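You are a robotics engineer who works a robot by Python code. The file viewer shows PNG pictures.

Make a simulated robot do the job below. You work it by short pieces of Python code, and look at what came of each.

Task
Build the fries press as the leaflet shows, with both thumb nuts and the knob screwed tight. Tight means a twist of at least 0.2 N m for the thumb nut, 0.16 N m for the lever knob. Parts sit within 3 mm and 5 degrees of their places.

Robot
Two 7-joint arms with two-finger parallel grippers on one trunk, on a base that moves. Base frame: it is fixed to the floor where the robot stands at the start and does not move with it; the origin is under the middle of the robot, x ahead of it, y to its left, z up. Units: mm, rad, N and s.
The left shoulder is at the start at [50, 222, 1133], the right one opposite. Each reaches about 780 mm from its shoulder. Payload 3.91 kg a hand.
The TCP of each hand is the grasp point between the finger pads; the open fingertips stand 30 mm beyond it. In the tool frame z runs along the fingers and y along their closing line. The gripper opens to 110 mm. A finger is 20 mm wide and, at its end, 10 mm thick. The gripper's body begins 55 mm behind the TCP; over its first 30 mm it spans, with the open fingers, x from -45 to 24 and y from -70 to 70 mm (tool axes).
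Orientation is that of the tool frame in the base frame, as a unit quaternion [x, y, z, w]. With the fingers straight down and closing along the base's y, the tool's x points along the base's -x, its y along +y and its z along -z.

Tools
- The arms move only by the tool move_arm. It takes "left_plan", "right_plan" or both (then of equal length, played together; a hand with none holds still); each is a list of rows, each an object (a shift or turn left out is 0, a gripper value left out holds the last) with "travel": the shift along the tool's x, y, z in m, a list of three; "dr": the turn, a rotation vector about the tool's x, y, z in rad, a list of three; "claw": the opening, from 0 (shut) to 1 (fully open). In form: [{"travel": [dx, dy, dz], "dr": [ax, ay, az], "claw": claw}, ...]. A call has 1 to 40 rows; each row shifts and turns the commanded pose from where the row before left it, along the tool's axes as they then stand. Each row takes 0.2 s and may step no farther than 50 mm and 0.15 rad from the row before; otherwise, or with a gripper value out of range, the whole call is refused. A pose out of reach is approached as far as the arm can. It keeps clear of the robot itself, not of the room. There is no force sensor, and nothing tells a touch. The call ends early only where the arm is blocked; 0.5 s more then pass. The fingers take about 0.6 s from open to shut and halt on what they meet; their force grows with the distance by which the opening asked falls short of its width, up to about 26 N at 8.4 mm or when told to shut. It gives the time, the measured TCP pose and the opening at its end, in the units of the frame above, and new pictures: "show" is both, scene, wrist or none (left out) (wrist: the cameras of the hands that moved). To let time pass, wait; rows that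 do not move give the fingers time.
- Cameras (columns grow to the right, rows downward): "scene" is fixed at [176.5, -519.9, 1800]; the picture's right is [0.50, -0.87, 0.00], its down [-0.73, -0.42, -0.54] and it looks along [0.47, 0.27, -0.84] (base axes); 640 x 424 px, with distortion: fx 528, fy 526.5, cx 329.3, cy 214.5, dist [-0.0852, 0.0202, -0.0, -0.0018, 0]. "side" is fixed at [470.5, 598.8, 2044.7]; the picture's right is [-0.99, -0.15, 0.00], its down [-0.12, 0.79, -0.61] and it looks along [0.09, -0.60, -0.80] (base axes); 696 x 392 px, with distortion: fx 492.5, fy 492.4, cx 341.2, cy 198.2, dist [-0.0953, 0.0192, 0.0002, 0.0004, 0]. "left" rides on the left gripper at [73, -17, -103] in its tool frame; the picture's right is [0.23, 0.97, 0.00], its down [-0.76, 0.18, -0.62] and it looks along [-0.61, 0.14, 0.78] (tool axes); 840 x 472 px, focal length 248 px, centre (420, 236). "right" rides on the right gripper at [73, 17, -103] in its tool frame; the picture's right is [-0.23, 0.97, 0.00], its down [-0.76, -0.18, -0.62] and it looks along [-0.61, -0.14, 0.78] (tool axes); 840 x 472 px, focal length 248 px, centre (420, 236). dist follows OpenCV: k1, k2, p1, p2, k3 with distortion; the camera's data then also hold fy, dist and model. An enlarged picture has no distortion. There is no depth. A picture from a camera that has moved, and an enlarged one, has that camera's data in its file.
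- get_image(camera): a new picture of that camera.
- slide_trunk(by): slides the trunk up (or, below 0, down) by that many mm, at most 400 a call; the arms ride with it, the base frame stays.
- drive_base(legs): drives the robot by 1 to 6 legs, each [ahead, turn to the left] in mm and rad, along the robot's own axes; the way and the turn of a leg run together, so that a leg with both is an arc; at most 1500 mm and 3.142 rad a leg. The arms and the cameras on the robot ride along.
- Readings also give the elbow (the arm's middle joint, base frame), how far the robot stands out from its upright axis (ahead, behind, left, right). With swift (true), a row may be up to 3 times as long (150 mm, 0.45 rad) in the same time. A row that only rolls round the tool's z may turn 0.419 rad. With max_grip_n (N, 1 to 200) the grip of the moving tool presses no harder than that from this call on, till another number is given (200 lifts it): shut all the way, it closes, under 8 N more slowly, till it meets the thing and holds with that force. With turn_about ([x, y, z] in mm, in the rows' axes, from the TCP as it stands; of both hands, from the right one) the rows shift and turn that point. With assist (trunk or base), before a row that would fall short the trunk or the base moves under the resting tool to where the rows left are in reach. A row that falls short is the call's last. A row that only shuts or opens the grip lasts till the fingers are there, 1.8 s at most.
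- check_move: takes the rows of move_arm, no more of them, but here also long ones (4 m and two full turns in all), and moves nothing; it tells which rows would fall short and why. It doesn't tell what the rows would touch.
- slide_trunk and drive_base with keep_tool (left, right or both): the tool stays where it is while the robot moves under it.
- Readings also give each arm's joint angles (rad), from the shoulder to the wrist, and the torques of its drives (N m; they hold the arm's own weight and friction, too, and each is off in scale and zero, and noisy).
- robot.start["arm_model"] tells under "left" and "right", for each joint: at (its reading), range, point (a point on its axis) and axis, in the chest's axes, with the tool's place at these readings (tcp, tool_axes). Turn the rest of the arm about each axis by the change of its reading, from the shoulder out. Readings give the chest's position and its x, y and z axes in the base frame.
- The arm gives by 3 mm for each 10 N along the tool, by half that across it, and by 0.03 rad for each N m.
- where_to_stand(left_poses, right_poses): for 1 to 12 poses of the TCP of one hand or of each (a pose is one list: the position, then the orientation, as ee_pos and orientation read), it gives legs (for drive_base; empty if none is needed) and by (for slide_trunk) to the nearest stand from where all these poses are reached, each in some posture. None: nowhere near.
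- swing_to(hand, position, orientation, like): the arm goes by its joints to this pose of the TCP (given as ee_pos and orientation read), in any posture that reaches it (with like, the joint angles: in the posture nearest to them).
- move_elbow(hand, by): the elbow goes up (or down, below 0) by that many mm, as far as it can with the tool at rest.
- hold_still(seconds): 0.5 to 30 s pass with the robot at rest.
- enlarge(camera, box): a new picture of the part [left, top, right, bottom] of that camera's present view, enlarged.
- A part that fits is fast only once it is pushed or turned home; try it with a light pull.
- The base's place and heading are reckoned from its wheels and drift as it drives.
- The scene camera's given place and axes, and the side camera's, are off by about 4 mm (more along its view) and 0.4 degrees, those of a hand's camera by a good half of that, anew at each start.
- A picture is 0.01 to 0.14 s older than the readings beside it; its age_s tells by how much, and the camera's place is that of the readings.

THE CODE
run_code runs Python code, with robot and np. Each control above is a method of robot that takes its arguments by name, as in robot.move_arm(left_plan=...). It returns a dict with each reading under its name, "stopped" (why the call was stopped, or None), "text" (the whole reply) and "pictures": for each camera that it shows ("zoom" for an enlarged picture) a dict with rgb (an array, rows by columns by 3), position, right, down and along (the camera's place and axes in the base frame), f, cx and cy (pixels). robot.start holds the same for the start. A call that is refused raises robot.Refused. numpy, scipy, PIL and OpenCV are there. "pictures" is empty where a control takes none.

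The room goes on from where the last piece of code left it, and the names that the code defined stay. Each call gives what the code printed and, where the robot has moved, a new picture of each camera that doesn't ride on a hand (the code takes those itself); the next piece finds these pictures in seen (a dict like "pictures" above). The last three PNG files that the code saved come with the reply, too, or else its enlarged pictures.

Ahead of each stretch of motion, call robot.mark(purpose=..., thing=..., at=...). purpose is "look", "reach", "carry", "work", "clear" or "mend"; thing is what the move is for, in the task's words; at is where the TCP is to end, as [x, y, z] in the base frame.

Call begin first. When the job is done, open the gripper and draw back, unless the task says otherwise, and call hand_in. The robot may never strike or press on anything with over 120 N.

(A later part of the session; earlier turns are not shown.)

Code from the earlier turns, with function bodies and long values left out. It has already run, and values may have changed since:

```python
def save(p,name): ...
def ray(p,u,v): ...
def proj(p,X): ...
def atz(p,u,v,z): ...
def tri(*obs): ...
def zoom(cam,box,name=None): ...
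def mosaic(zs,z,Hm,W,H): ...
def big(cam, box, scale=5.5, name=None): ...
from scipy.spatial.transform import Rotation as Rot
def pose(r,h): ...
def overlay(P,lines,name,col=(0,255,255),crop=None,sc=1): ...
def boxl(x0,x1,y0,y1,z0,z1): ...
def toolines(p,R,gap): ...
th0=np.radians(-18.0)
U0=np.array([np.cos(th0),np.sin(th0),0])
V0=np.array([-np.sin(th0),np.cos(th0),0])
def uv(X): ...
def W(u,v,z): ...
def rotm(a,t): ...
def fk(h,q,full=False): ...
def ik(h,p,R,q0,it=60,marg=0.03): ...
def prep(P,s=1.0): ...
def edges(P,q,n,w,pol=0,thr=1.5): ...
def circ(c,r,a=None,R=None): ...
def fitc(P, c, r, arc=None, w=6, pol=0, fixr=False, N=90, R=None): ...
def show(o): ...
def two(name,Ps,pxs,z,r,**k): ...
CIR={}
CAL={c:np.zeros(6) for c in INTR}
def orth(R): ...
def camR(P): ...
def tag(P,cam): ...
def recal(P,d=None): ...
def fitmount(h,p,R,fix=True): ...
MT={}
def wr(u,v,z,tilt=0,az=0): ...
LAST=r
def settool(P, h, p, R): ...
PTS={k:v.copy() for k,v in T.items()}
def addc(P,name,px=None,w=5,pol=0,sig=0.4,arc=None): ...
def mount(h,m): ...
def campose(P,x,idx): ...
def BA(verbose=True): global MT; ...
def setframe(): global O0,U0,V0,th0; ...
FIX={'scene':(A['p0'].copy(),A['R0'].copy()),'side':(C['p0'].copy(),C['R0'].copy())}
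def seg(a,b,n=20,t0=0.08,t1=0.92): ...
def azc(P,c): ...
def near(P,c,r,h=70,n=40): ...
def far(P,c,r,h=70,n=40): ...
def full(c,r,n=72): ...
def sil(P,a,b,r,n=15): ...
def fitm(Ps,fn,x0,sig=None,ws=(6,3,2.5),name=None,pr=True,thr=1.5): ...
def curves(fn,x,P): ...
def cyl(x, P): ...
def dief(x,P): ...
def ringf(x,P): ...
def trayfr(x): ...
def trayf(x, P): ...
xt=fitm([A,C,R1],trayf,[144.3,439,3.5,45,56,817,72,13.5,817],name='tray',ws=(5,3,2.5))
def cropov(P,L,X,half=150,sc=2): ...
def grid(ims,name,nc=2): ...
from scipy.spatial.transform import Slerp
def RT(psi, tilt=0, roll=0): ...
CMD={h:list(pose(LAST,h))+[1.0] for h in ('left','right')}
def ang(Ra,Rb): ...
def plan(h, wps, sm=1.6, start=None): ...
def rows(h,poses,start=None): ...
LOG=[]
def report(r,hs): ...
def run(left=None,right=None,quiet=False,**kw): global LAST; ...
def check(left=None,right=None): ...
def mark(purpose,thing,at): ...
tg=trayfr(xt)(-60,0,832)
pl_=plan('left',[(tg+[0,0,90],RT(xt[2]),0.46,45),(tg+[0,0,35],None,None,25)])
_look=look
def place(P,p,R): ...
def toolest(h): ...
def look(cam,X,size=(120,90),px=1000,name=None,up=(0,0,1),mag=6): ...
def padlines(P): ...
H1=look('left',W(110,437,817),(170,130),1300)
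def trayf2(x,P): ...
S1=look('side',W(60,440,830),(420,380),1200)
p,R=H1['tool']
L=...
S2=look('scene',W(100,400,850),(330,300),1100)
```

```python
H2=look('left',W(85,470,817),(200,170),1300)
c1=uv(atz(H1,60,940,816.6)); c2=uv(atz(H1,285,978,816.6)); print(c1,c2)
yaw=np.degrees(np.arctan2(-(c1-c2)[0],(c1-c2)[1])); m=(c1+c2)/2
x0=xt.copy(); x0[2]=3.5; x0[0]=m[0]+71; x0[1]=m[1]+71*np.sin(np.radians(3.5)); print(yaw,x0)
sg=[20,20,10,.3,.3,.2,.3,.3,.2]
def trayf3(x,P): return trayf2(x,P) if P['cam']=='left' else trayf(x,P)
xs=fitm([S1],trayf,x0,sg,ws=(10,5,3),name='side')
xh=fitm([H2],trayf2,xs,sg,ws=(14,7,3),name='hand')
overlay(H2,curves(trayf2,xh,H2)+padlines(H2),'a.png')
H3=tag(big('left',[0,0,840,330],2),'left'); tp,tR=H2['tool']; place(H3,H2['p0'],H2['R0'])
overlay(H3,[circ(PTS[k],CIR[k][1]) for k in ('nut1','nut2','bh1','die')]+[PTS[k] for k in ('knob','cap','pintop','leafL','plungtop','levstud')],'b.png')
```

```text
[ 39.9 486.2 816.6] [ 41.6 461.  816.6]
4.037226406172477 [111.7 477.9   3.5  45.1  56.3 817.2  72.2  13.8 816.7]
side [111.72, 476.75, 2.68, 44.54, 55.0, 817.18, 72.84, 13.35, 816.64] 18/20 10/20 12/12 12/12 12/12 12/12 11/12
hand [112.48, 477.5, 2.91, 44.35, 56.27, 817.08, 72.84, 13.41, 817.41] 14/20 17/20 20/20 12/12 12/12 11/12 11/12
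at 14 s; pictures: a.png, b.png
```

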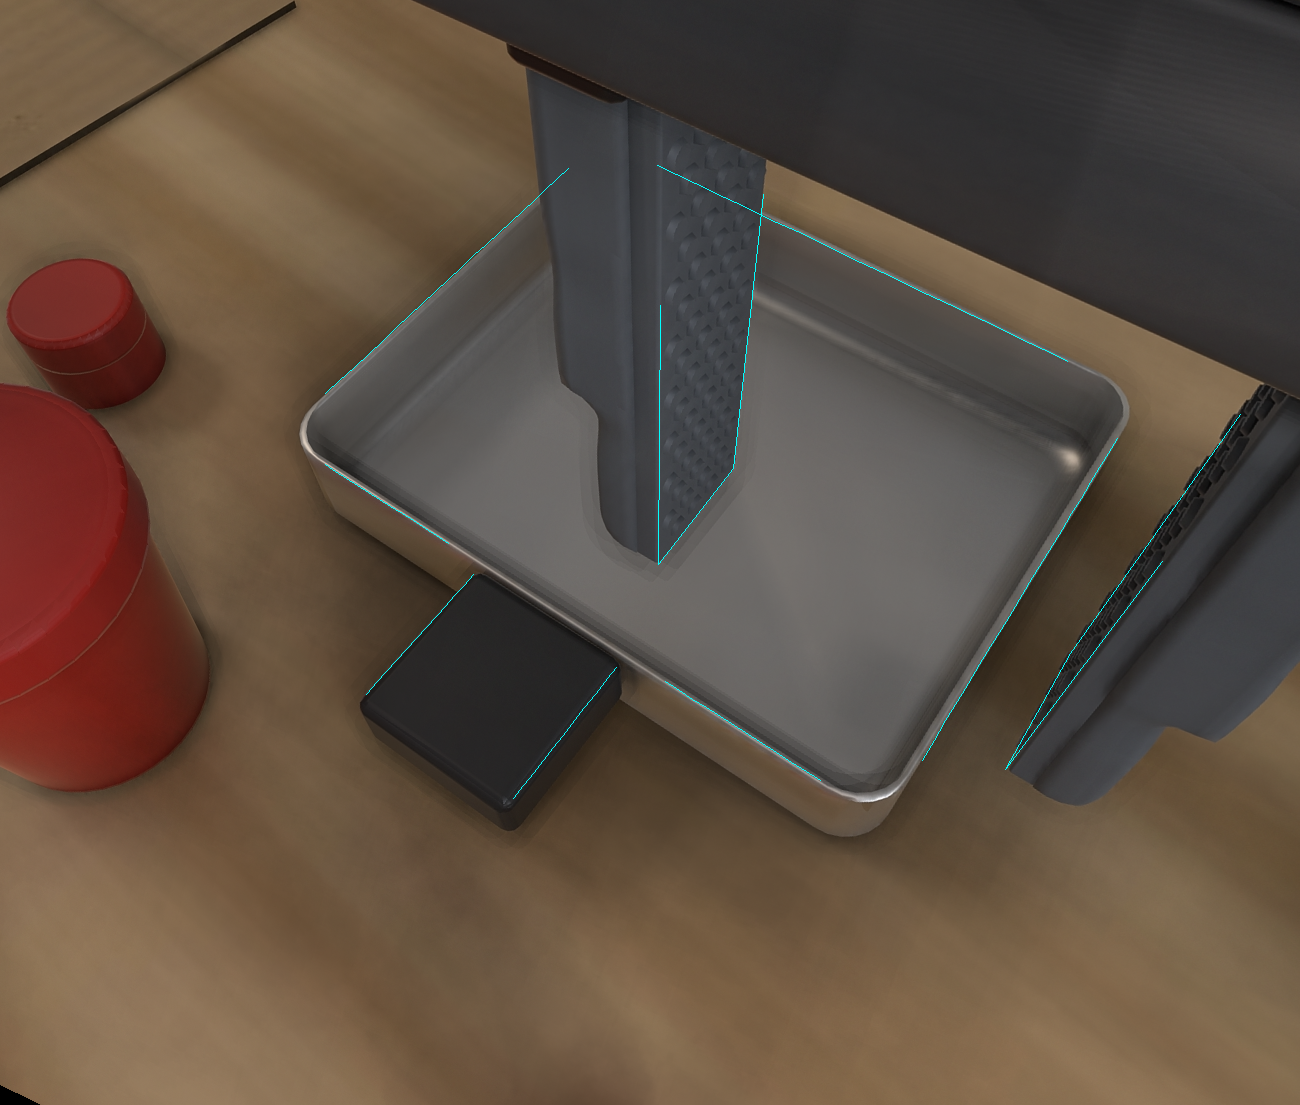

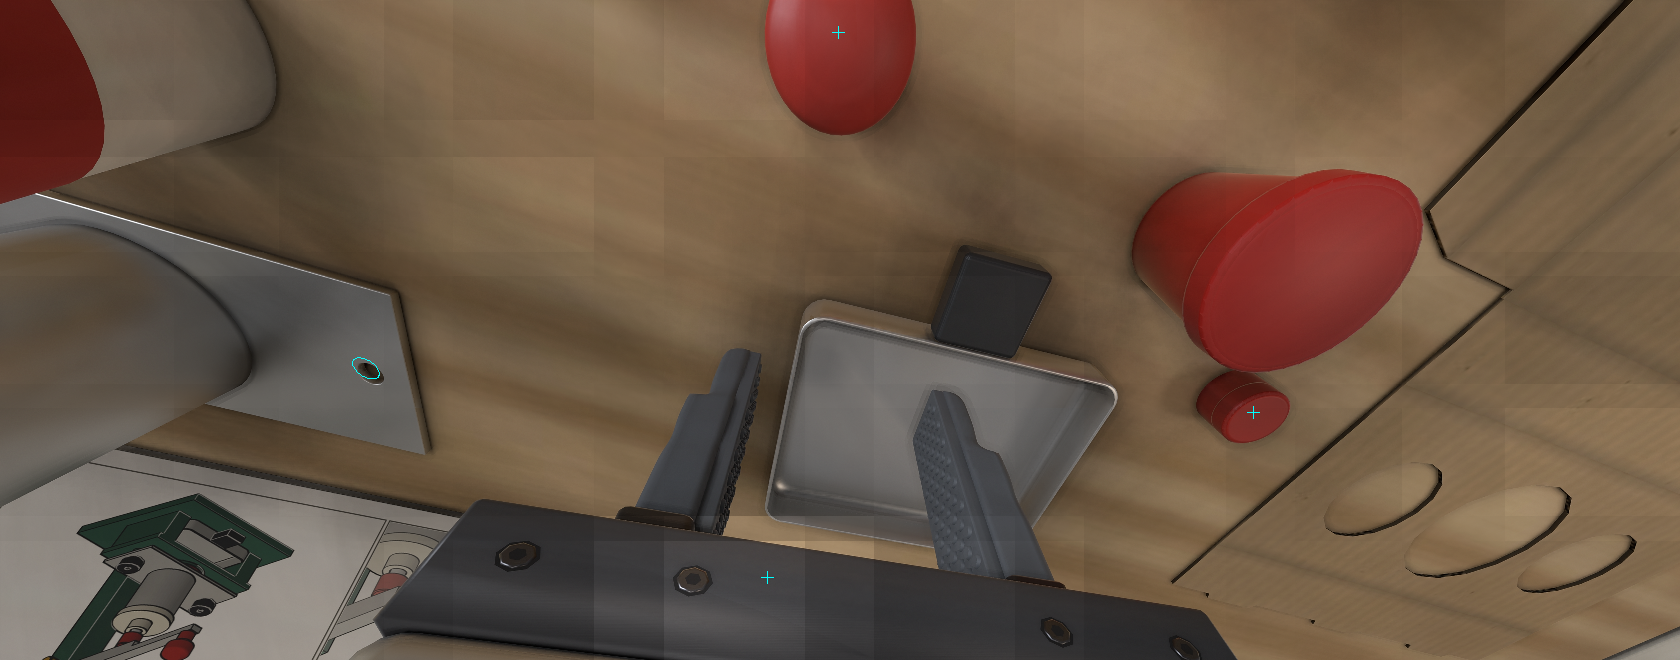

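```python
def anchor(h,k=1.0):
    p,R=pose(LAST,h); CMD[h][0]=CMD[h][0]+k*(p-CMD[h][0])
def grip(h,c=0.0,**kw): return run(**{h:[(CMD[h][0],CMD[h][1],c)]},**kw)
anchor('left',0.85)
xt=xt.copy(); xt[:3]=xh[:3]; xt[3]=44.5; xt[6]=72.5
tg=trayfr(xt)(-59.5,0,832)
pl_=plan('left',[(tg+[0,0,28],RT(xt[2]),0.37,28),(tg,None,None,16)],sm=1.0)
print([ (uv(a).round().tolist()) for a,b,c in pl_])
mark('reach','tray',tg); run(left=pl_)
H1=look('left',W(70,474,812),(150,120),1200)
overlay(H1,curves(trayf2,xt,H1)+padlines(H1),'a.png')
```

```text
[[79.0, 446.0, 863.0], [62.0, 464.0, 861.0], [53.0, 474.0, 853.0], [53.0, 474.0, 839.0], [53.0, 474.0, 832.0]]
left t 15.0 at [ 51.2 475.2 834. ] err [-1.9  0.7  2. ] rot [-0.1, 0.13, -0.12] gap 40.5 q [1.46, 0.88, -1.75, 1.45, 1.53, -1.3, 0.51] elb [-205.  579. 1105.] tq7 -0.08
  base [225.7, -207.6, -0.173] chest [224.6, -209.7, 1130.2] stopped None
at 15 s; pictures: scene, side, a.png
```

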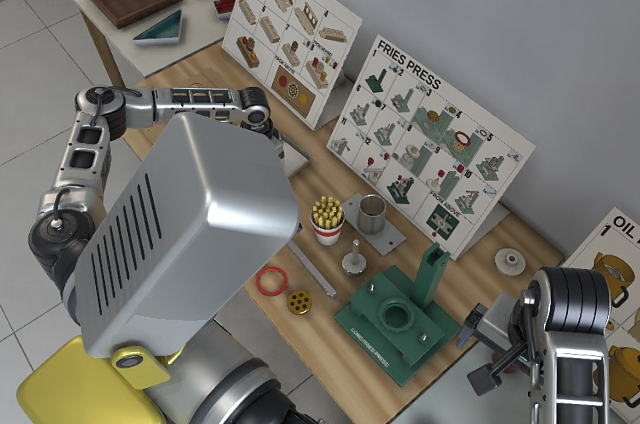

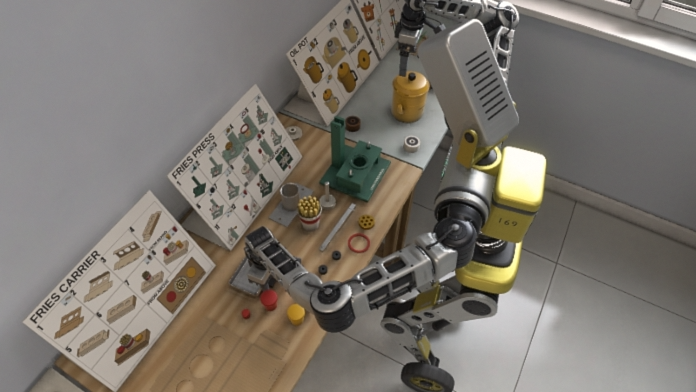

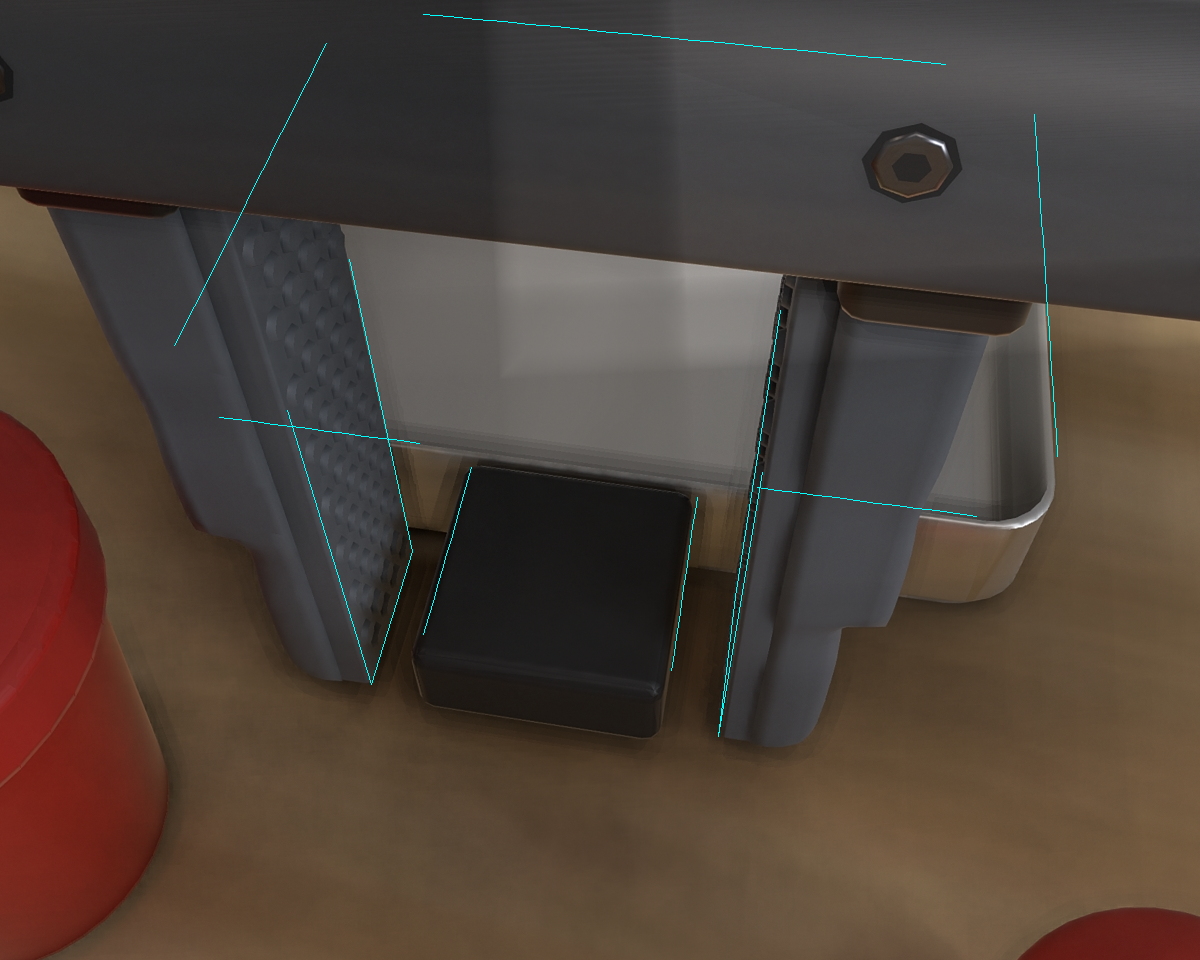

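```python
NOM={'left':np.array([73,-17,-103.]),'right':np.array([73,17,-103.])}
def camtool(h):
    P=robot.get_image(camera=h)['pictures'][h]; p,R=pose(LAST,h); return np.array(P['position'])-R@NOM[h]
print(uv(camtool('left')))
r=grip('left'); print(uv(camtool('left')))
H1=look('left',W(70,474,812),(150,120),1200)
overlay(H1,curves(trayf2,xt,H1)+padlines(H1),'a.png')
```

```text
[ 53.8 474.4 833.7]
left t 15.6 at [ 51.2 475.2 833.9] err [-1.9  0.7  1.9] rot [-0.1, 0.13, -0.12] gap 27.2 q [1.46, 0.88, -1.75, 1.46, 1.53, -1.3, 0.51] elb [-203.  582. 1103.] tq7 0.0
  base [225.7, -207.6, -0.173] chest [224.5, -209.7, 1130.2] stopped None
[ 53.8 474.4 833.6]
at 16 s; pictures: scene, side, a.png
```

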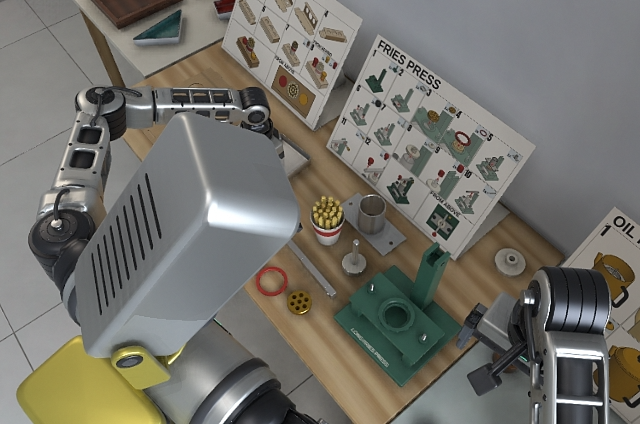

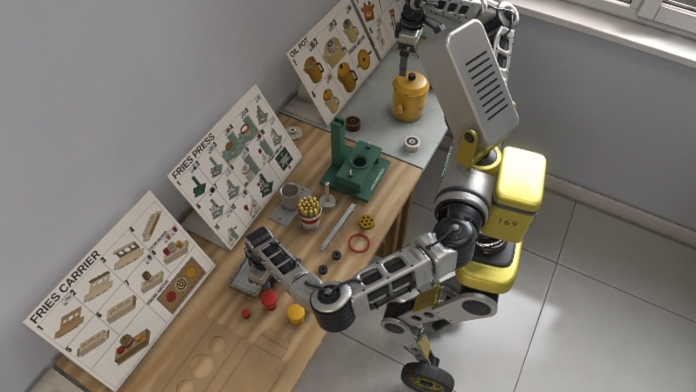

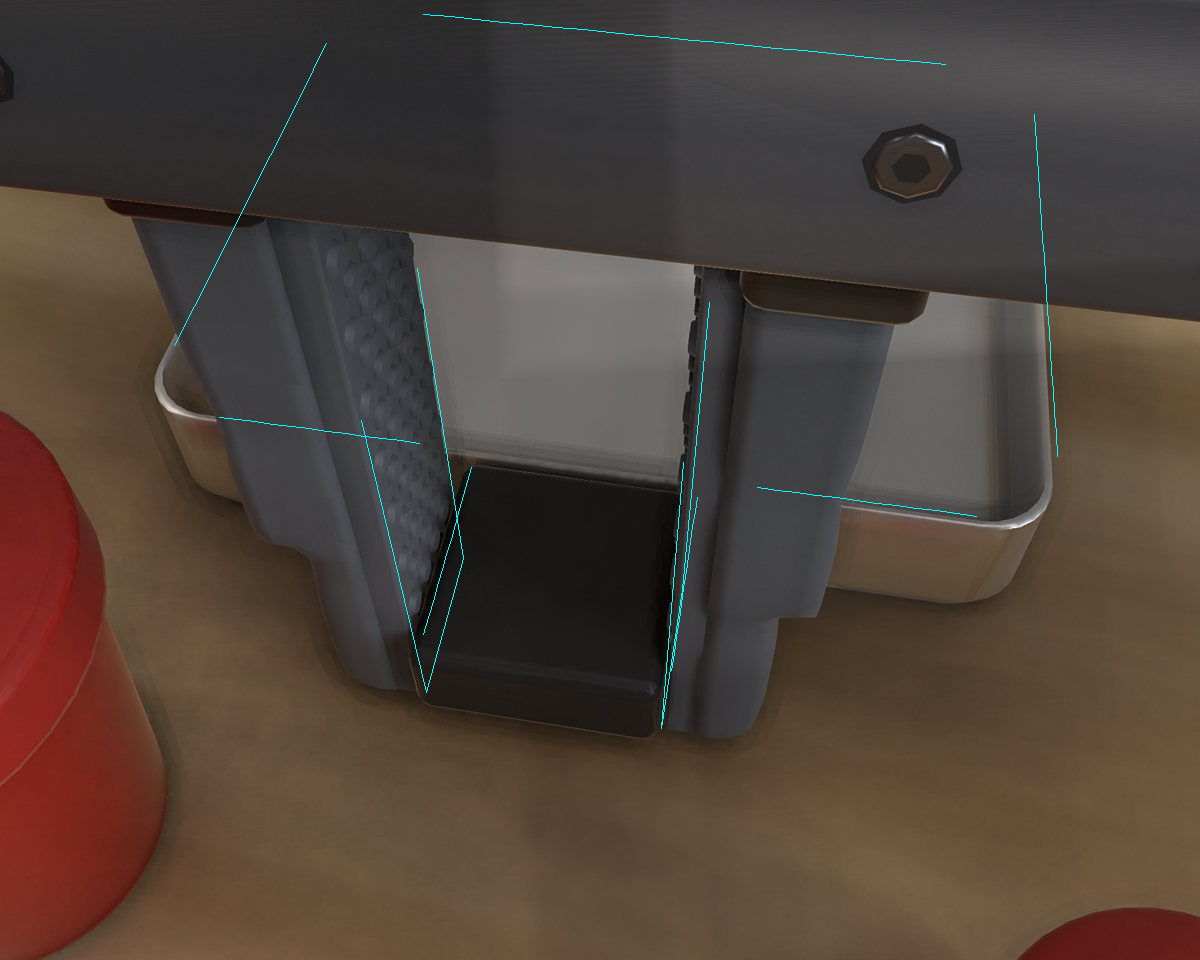

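```python
anchor('left',0.6)
p0=CMD['left'][0]
pl_=plan('left',[(p0+[0,0,35],None,None,20),(W(20,455,912),None,None,35),(W(-140,380,912),RT(0),None,40),(W(-165,120,885),None,None,42),(W(-160,0,858),None,None,35)],sm=2)
print([ (uv(a).round().tolist()) for a,b,c in pl_])
if check(left=pl_):
    mark('carry','tray',W(-61,0,846)); run(left=pl_); print(uv(camtool('left')))
    H1=look('left',W(-90,0,830),(230,170),1300)
    S2=look('scene',W(-60,0,830),(260,220),1200)
    save(H1,'a.png'); save(S2,'b.png')
```

```text
[[52.0, 475.0, 838.0], [52.0, 475.0, 853.0], [45.0, 470.0, 875.0], [28.0, 460.0, 897.0], [0.0, 446.0, 910.0], [-34.0, 430.0, 912.0], [-69.0, 413.0, 912.0], [-105.0, 397.0, 912.0], [-132.0, 374.0, 911.0], [-144.0, 339.0, 908.0], [-148.0, 299.0, 904.0], [-152.0, 258.0, 899.0], [-156.0, 218.0, 895.0], [-160.0, 177.0, 891.0], [-163.0, 137.0, 886.0], [-164.0, 100.0, 880.0], [-163.0, 67.0, 873.0], [-161.0, 33.0, 866.0], [-160.0, 9.0, 860.0], [-160.0, 0.0, 858.0]]
20 rows: every row is in reach
left t 20.0 at [-160.    -1.4  859.5] err [ 0.  -1.4  1.5] rot [0.02, 0.11, -0.11] gap 27.2 q [1.38, -0.27, -1.74, 1.72, 1.38, -1.48, 1.88] elb [ -91.  276. 1079.] tq7 -0.09
  base [225.7, -207.6, -0.173] chest [224.4, -209.2, 1133.7] stopped None
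[-160.7   -0.6  859.8]
at 20 s; pictures: scene, side, a.png, b.png
```

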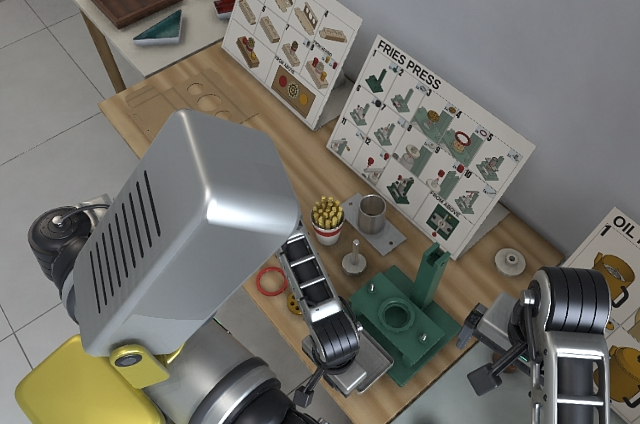

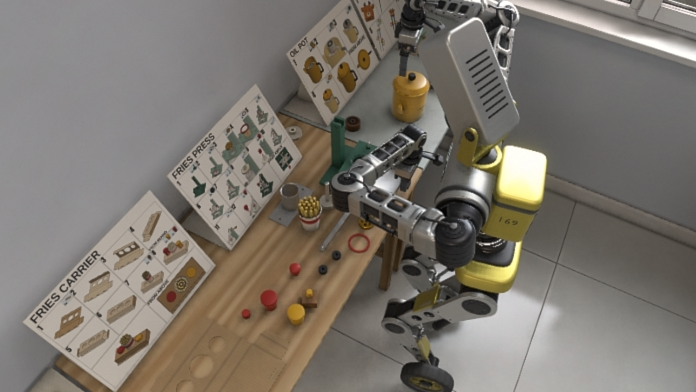

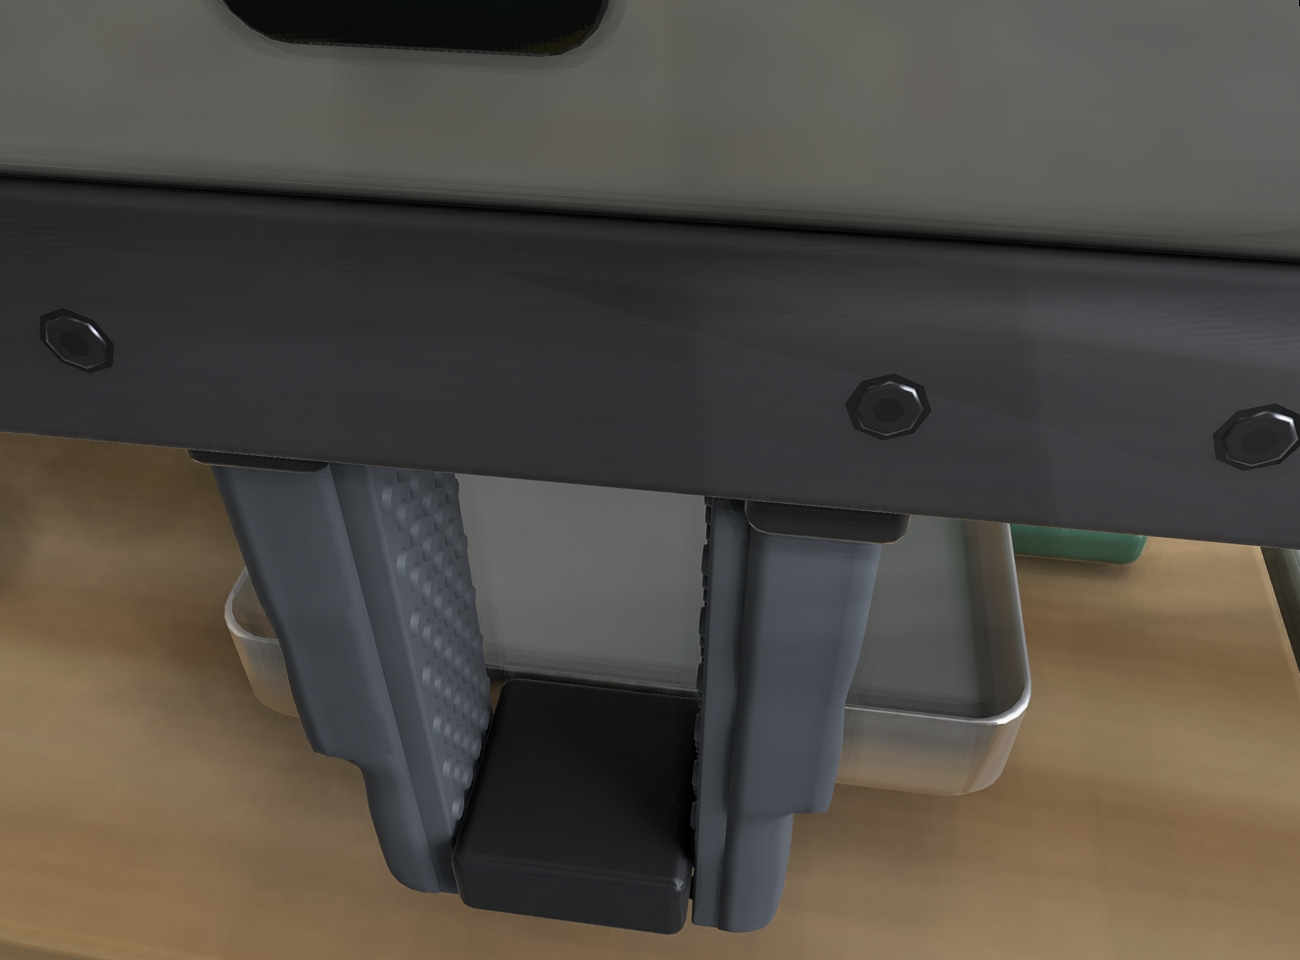

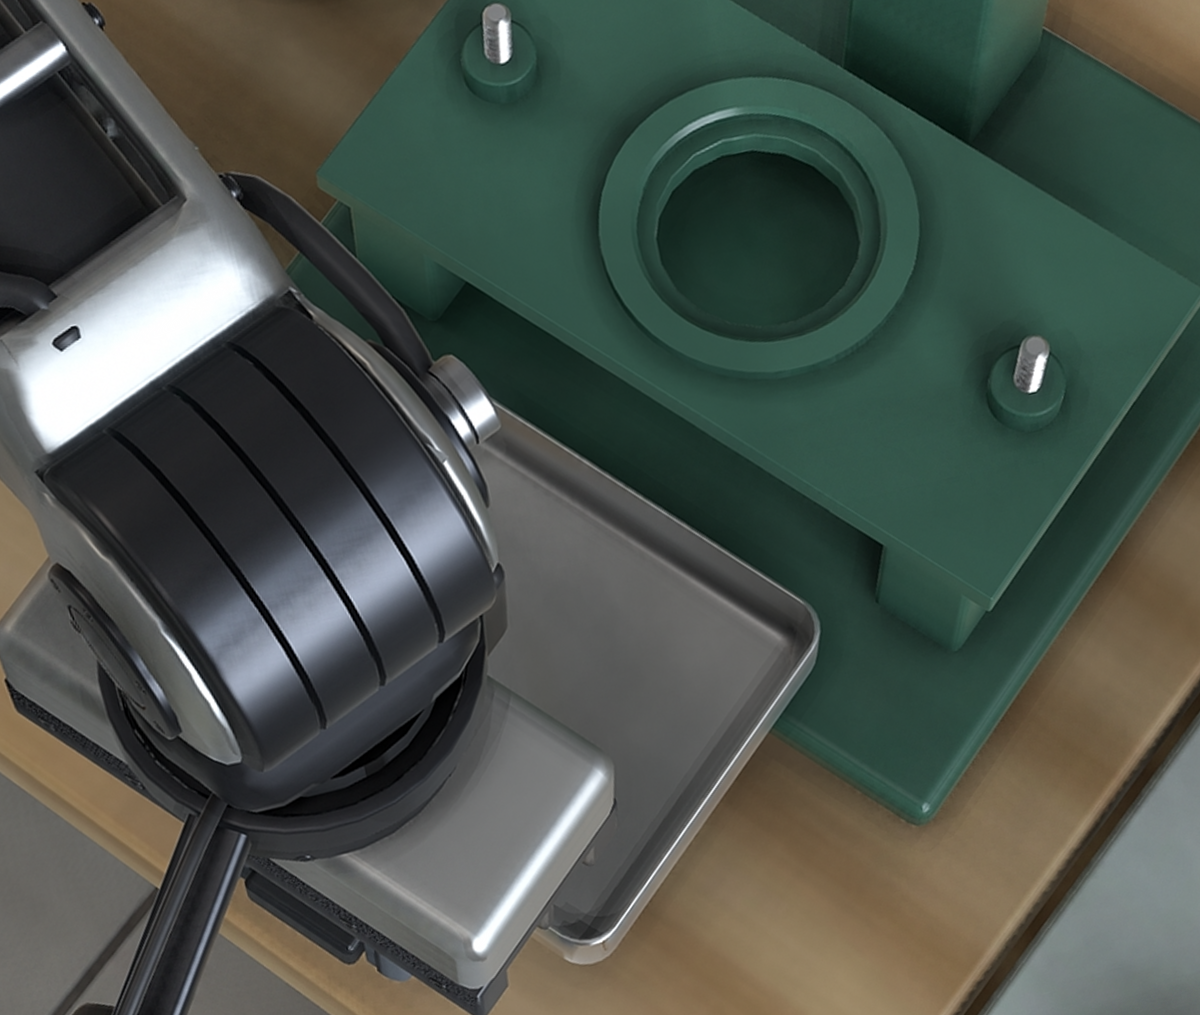

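```python
def rigid(x): # u,v,z of the handle's middle at rim height, yaw, pitch (far end down), roll
    R=rotm([0,0,1],th0+np.radians(x[3]))@rotm([0,1,0],np.radians(x[4]))@rotm([1,0,0],np.radians(x[5])); o=W(*x[:3])
    return lambda a,b,z: o+R@np.array([a,b,z])
def tray6(x,P):
    t0=rigid(x); t=lambda a,b,z: t0(a+60,b,z); a,b=44.5,56.1
    if P['cam']=='scene': return [seg(t(a,-b,0),t(a,20,0),20,.12,.95),seg(t(-a,-b,0),t(a,-b,0),20,.12,.88)]
    return [seg(t(-a,-b,0),t(-a,-32,0),12,.35,.9),seg(t(-a,-b,0),t(a,-b,0),20,.12,.6),seg(t(-72.5,-13,-10.5),t(-72.5,13,-10.5),12),seg(t(-a-1,-13,-0.5),t(-a-1,13,-0.5),12,.1,.8)]
x0=[-158.7,-1.3,842.7,0,3,0]
grid([cropov(P,curves(tray6,x0,P),W(-110,-20,840),450,1) for P in (H1,S2)],'a.png')
x6=fitm([H1,S2],tray6,x0,[2,2,2,1,6,1],ws=(14,8,4,3))
grid([cropov(P,curves(tray6,x6,P)+[circ(PTS['seat'],34)],W(-110,-20,840),450,1) for P in (H1,S2)],'b.png')
```

```text
[-161.55, -1.02, 847.36, -0.07, 1.41, 1.92] 10/12 11/20 0/12 9/12 20/20 20/20
at 20 s; pictures: a.png, b.png
```

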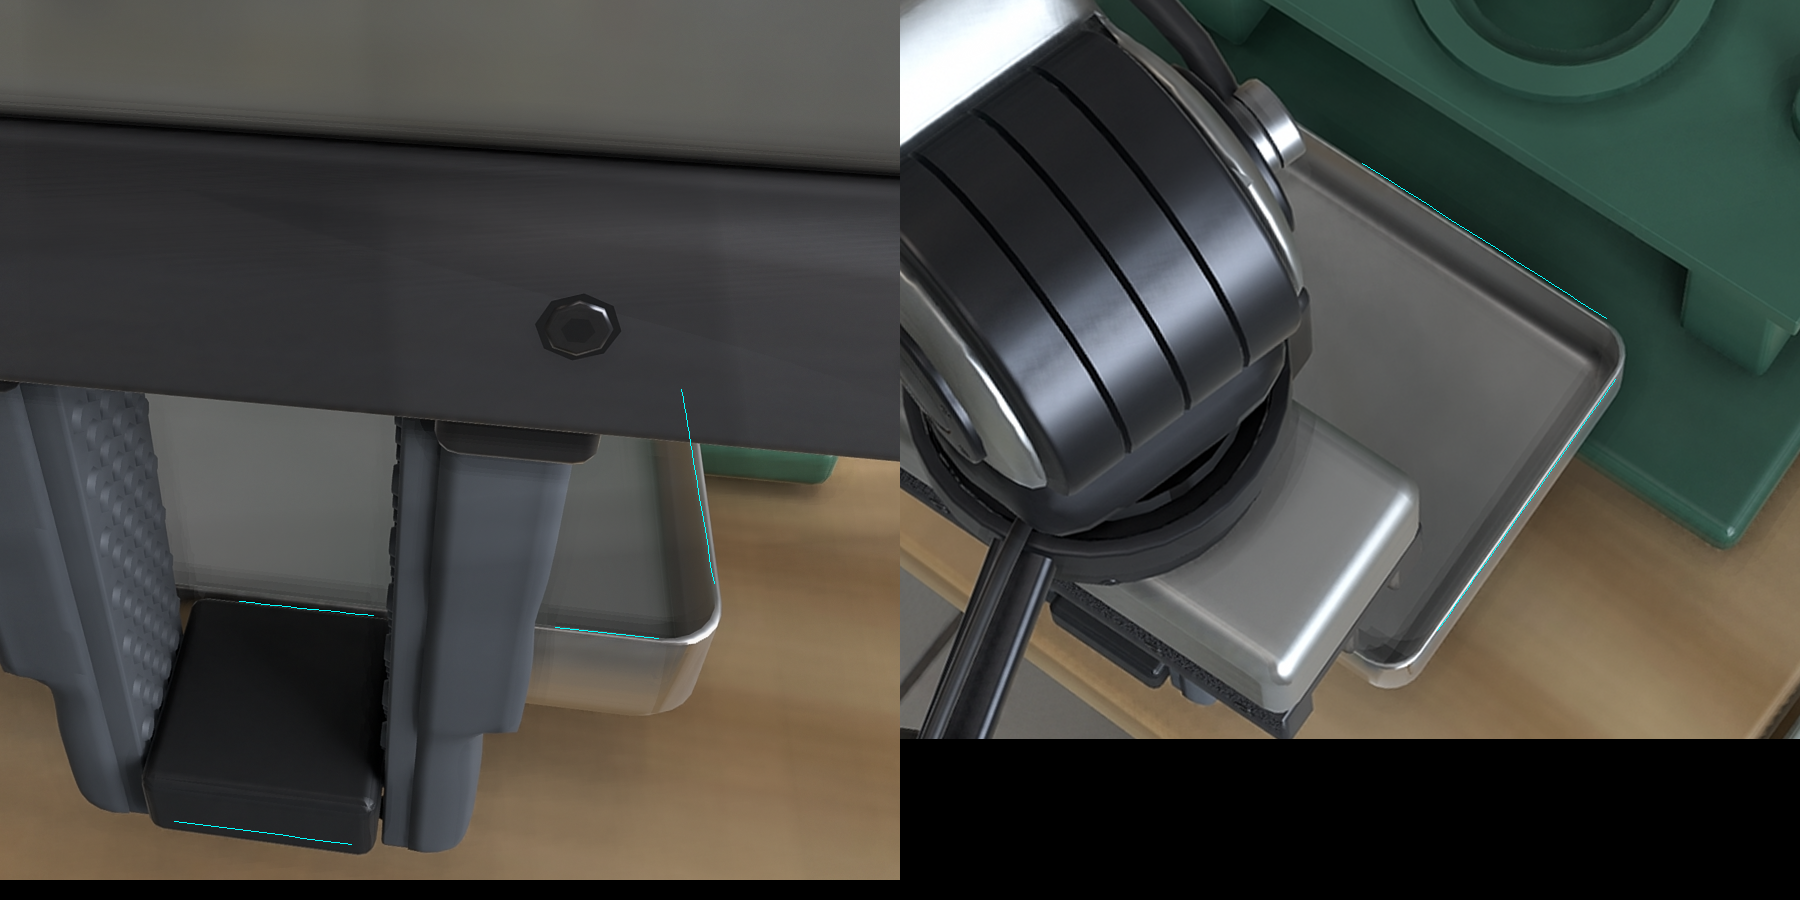

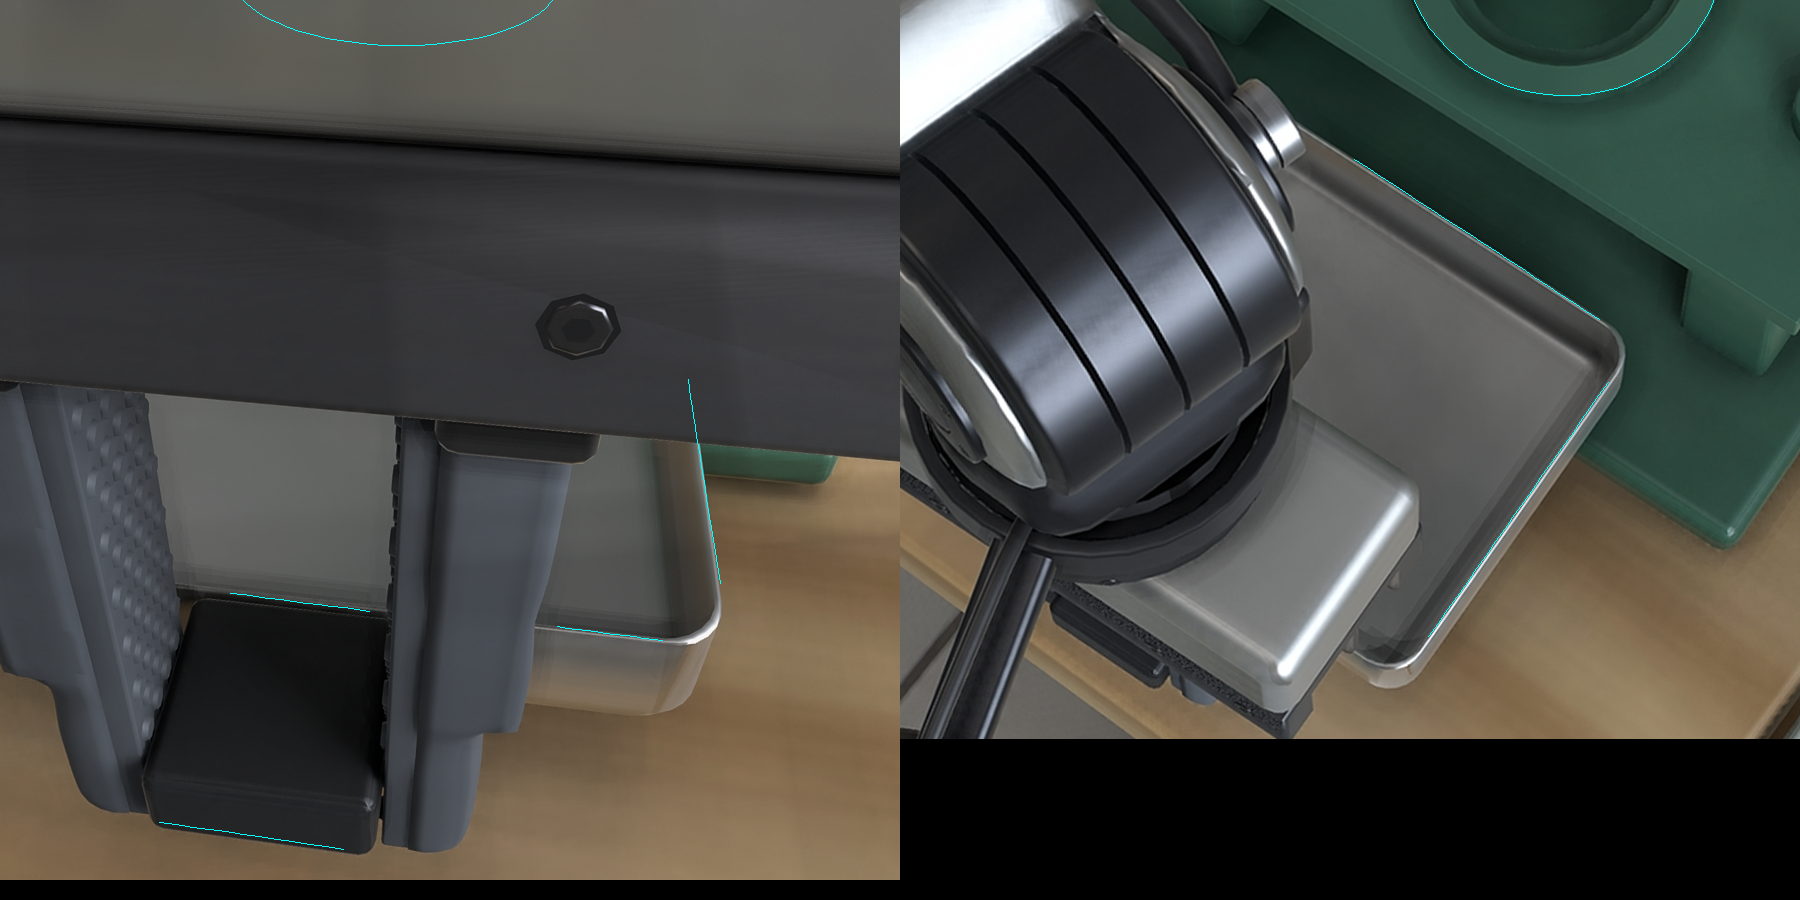

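```python
anchor('left',0.8)
pl_=plan('left',[(W(-148,0.1,854),None,None,14),(W(-70,0.1,853),None,None,16),(W(-61,0.1,849),None,None,7),(W(-60.8,0.1,845.8),None,None,3)],sm=1.2)
print([ (uv(a).round().tolist()) for a,b,c in pl_])
mark('carry','tray',W(-61,0,846)); run(left=pl_); print(uv(camtool('left')))
H1=look('left',W(-55,0,825),(200,150),1200)
S2=look('scene',W(-20,0,830),(260,220),1200)
x0=[-59.5,0,829.2,0,0,0]
overlay(H1,curves(tray6,x0,H1)+[seg(W(-42.3,-86,865.3),W(-42.3,86,865.3)),seg(W(-75,-94,810),W(-75,94,810))],'a.png'); overlay(S2,curves(tray6,x0,S2)+[circ(PTS['seat'],34)],'b.png')
```

```text
[[-155.0, -1.0, 857.0], [-142.0, 0.0, 854.0], [-127.0, 0.0, 854.0], [-112.0, 0.0, 854.0], [-97.0, 0.0, 853.0], [-82.0, 0.0, 853.0], [-69.0, 0.0, 852.0], [-63.0, 0.0, 850.0], [-61.0, 0.0, 847.0], [-61.0, 0.0, 846.0]]
left t 22.3 at [-60.9   0.9 848.5] err [-0.1  0.8  2.7] rot [-0.11, 0.02, -0.11] gap 27.2 q [1.38, -0.24, -1.71, 1.4, 1.4, -1.45, 1.53] elb [ -90.  286. 1078.] tq7 -0.06
  base [225.7, -207.6, -0.173] chest [223.9, -208.8, 1135.4] stopped None
[-60.8   2.5 849.4]
at 22 s; pictures: scene, side, a.png, b.png
```

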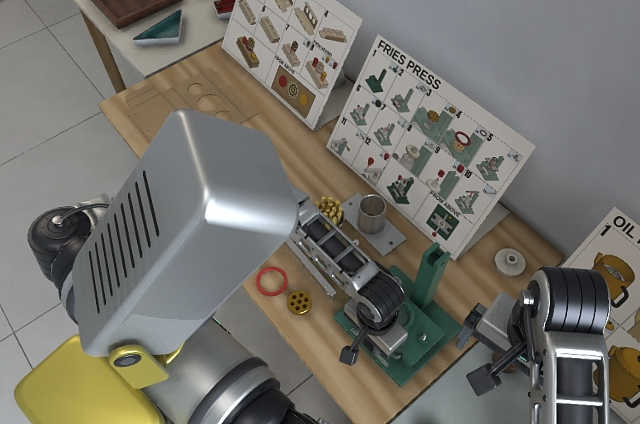

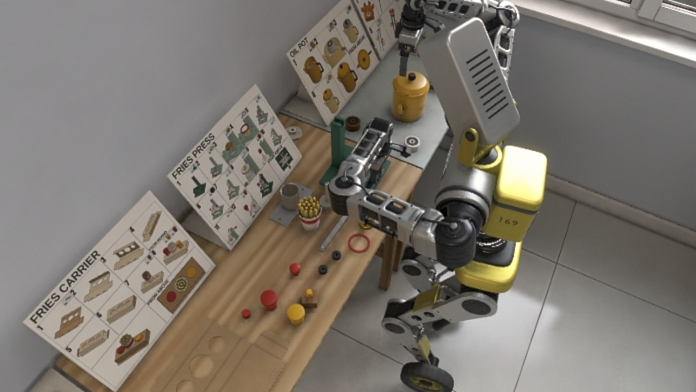

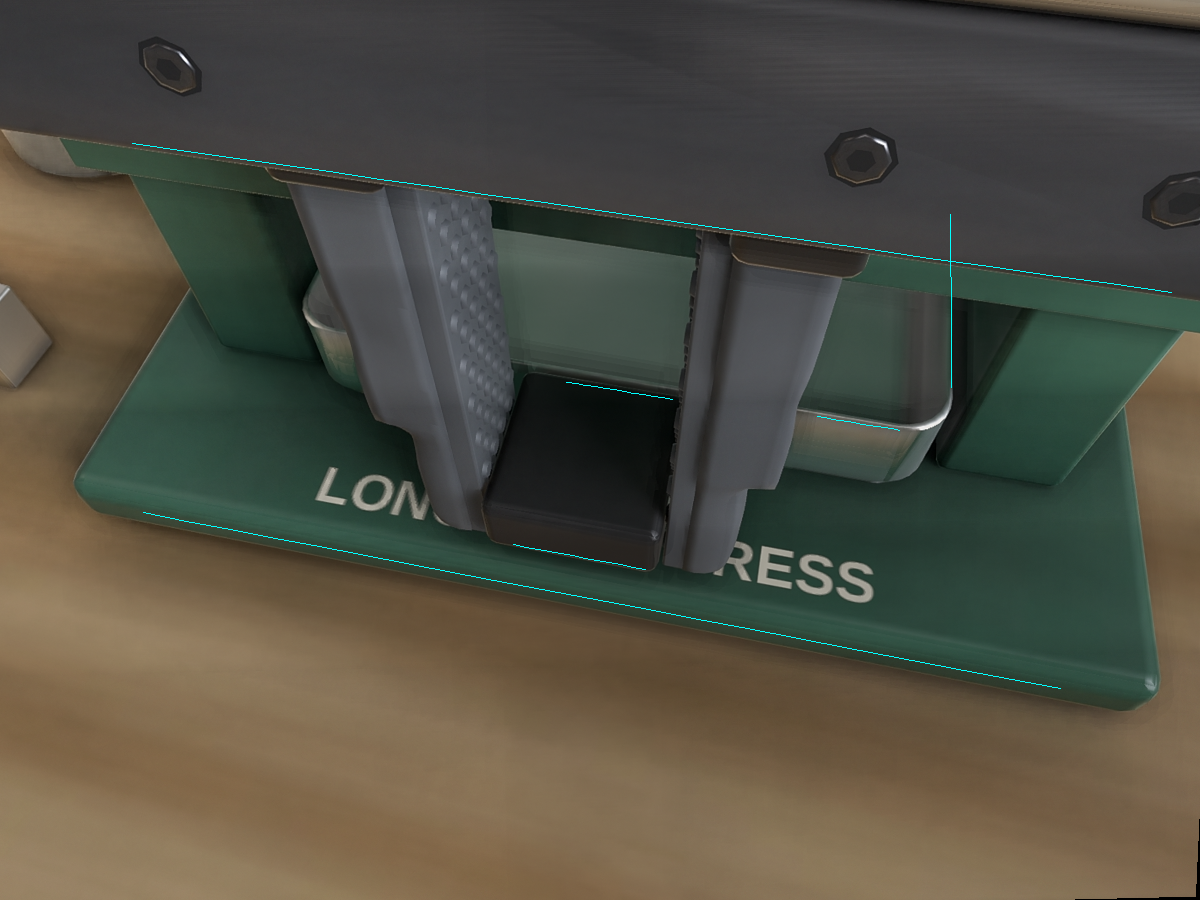

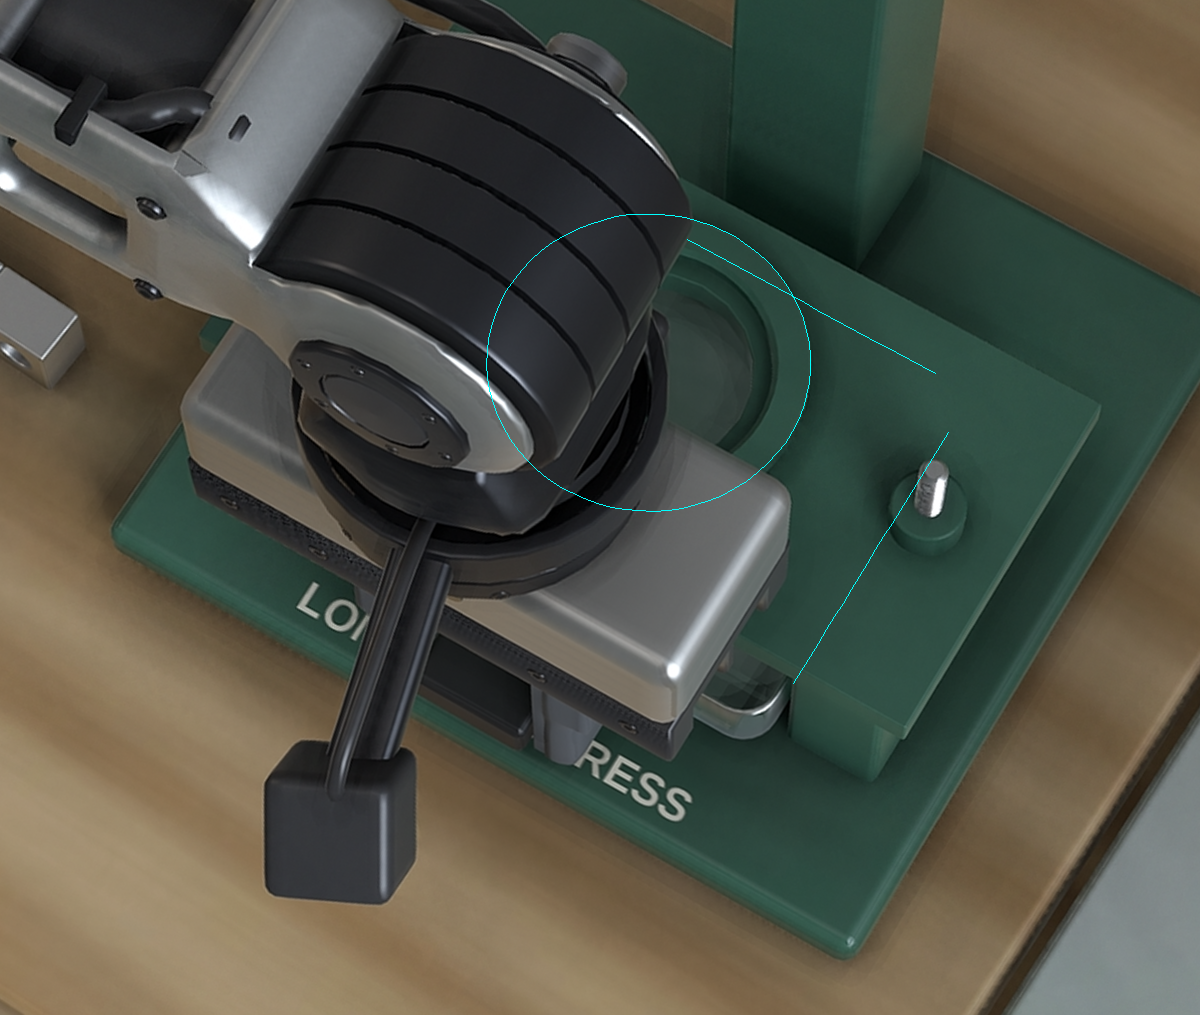

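```python
mark('clear','tray',CMD['left'][0]); grip('left',0.42)
H1=look('left',W(-55,0,825),(220,120),1500)
def basef(x,P): # camera-relative press check: shift u,v,z
    o=lambda a,b,z: W(a+x[0],b+x[1],z+x[2])
    return [seg(o(-37,58.7,815),o(-37,58.7,850),12),seg(o(-37,-58.7,815),o(-37,-58.7,850),12),seg(o(-37,80.5,815),o(-37,80.5,850),12),seg(o(-37,-80.5,815),o(-37,-80.5,850),12),seg(o(-42.3,-80,857.3),o(-42.3,80,857.3))]
x0=[-60,0,829.2,0,0,0]
overlay(H1,curves(tray6,x0,H1)+basef([0,0,0],H1)+[seg(W(-44.5,56.1,829.2),W(0,56.1,829.2))],'a.png')
S2=look('scene',W(-50,-30,820),(120,100),900)
t0=rigid(x0); t=lambda a,b,z: t0(a+60,b,z)
overlay(S2,[seg(t(-44.5,-56.1,z_),t(-44.5,56.1,z_),2,0,1) for z_ in (0,-19)]+[seg(t(-44.5,-56.1,z_),t(0,-56.1,z_),2,0,1) for z_ in (0,)]+boxl(0,0,0,0,0,0)[:0]+[np.array([t(*q) for q in l]) for l in boxl(-72.5,-44.5,-13.5,13.5,-11.5,-0.5)],'b.png')
```

```text
left t 22.8 at [-60.5   2.1 845.6] err [ 0.3  2.  -0.2] rot [-0.02, -0.11, -0.11] gap 46.4 q [1.37, -0.24, -1.72, 1.4, 1.39, -1.44, 1.53] elb [ -92.  289. 1076.] tq7 -0.14
  base [225.8, -207.6, -0.173] chest [224.7, -209.5, 1134.7] stopped None
at 23 s; pictures: scene, side, a.png, b.png
```

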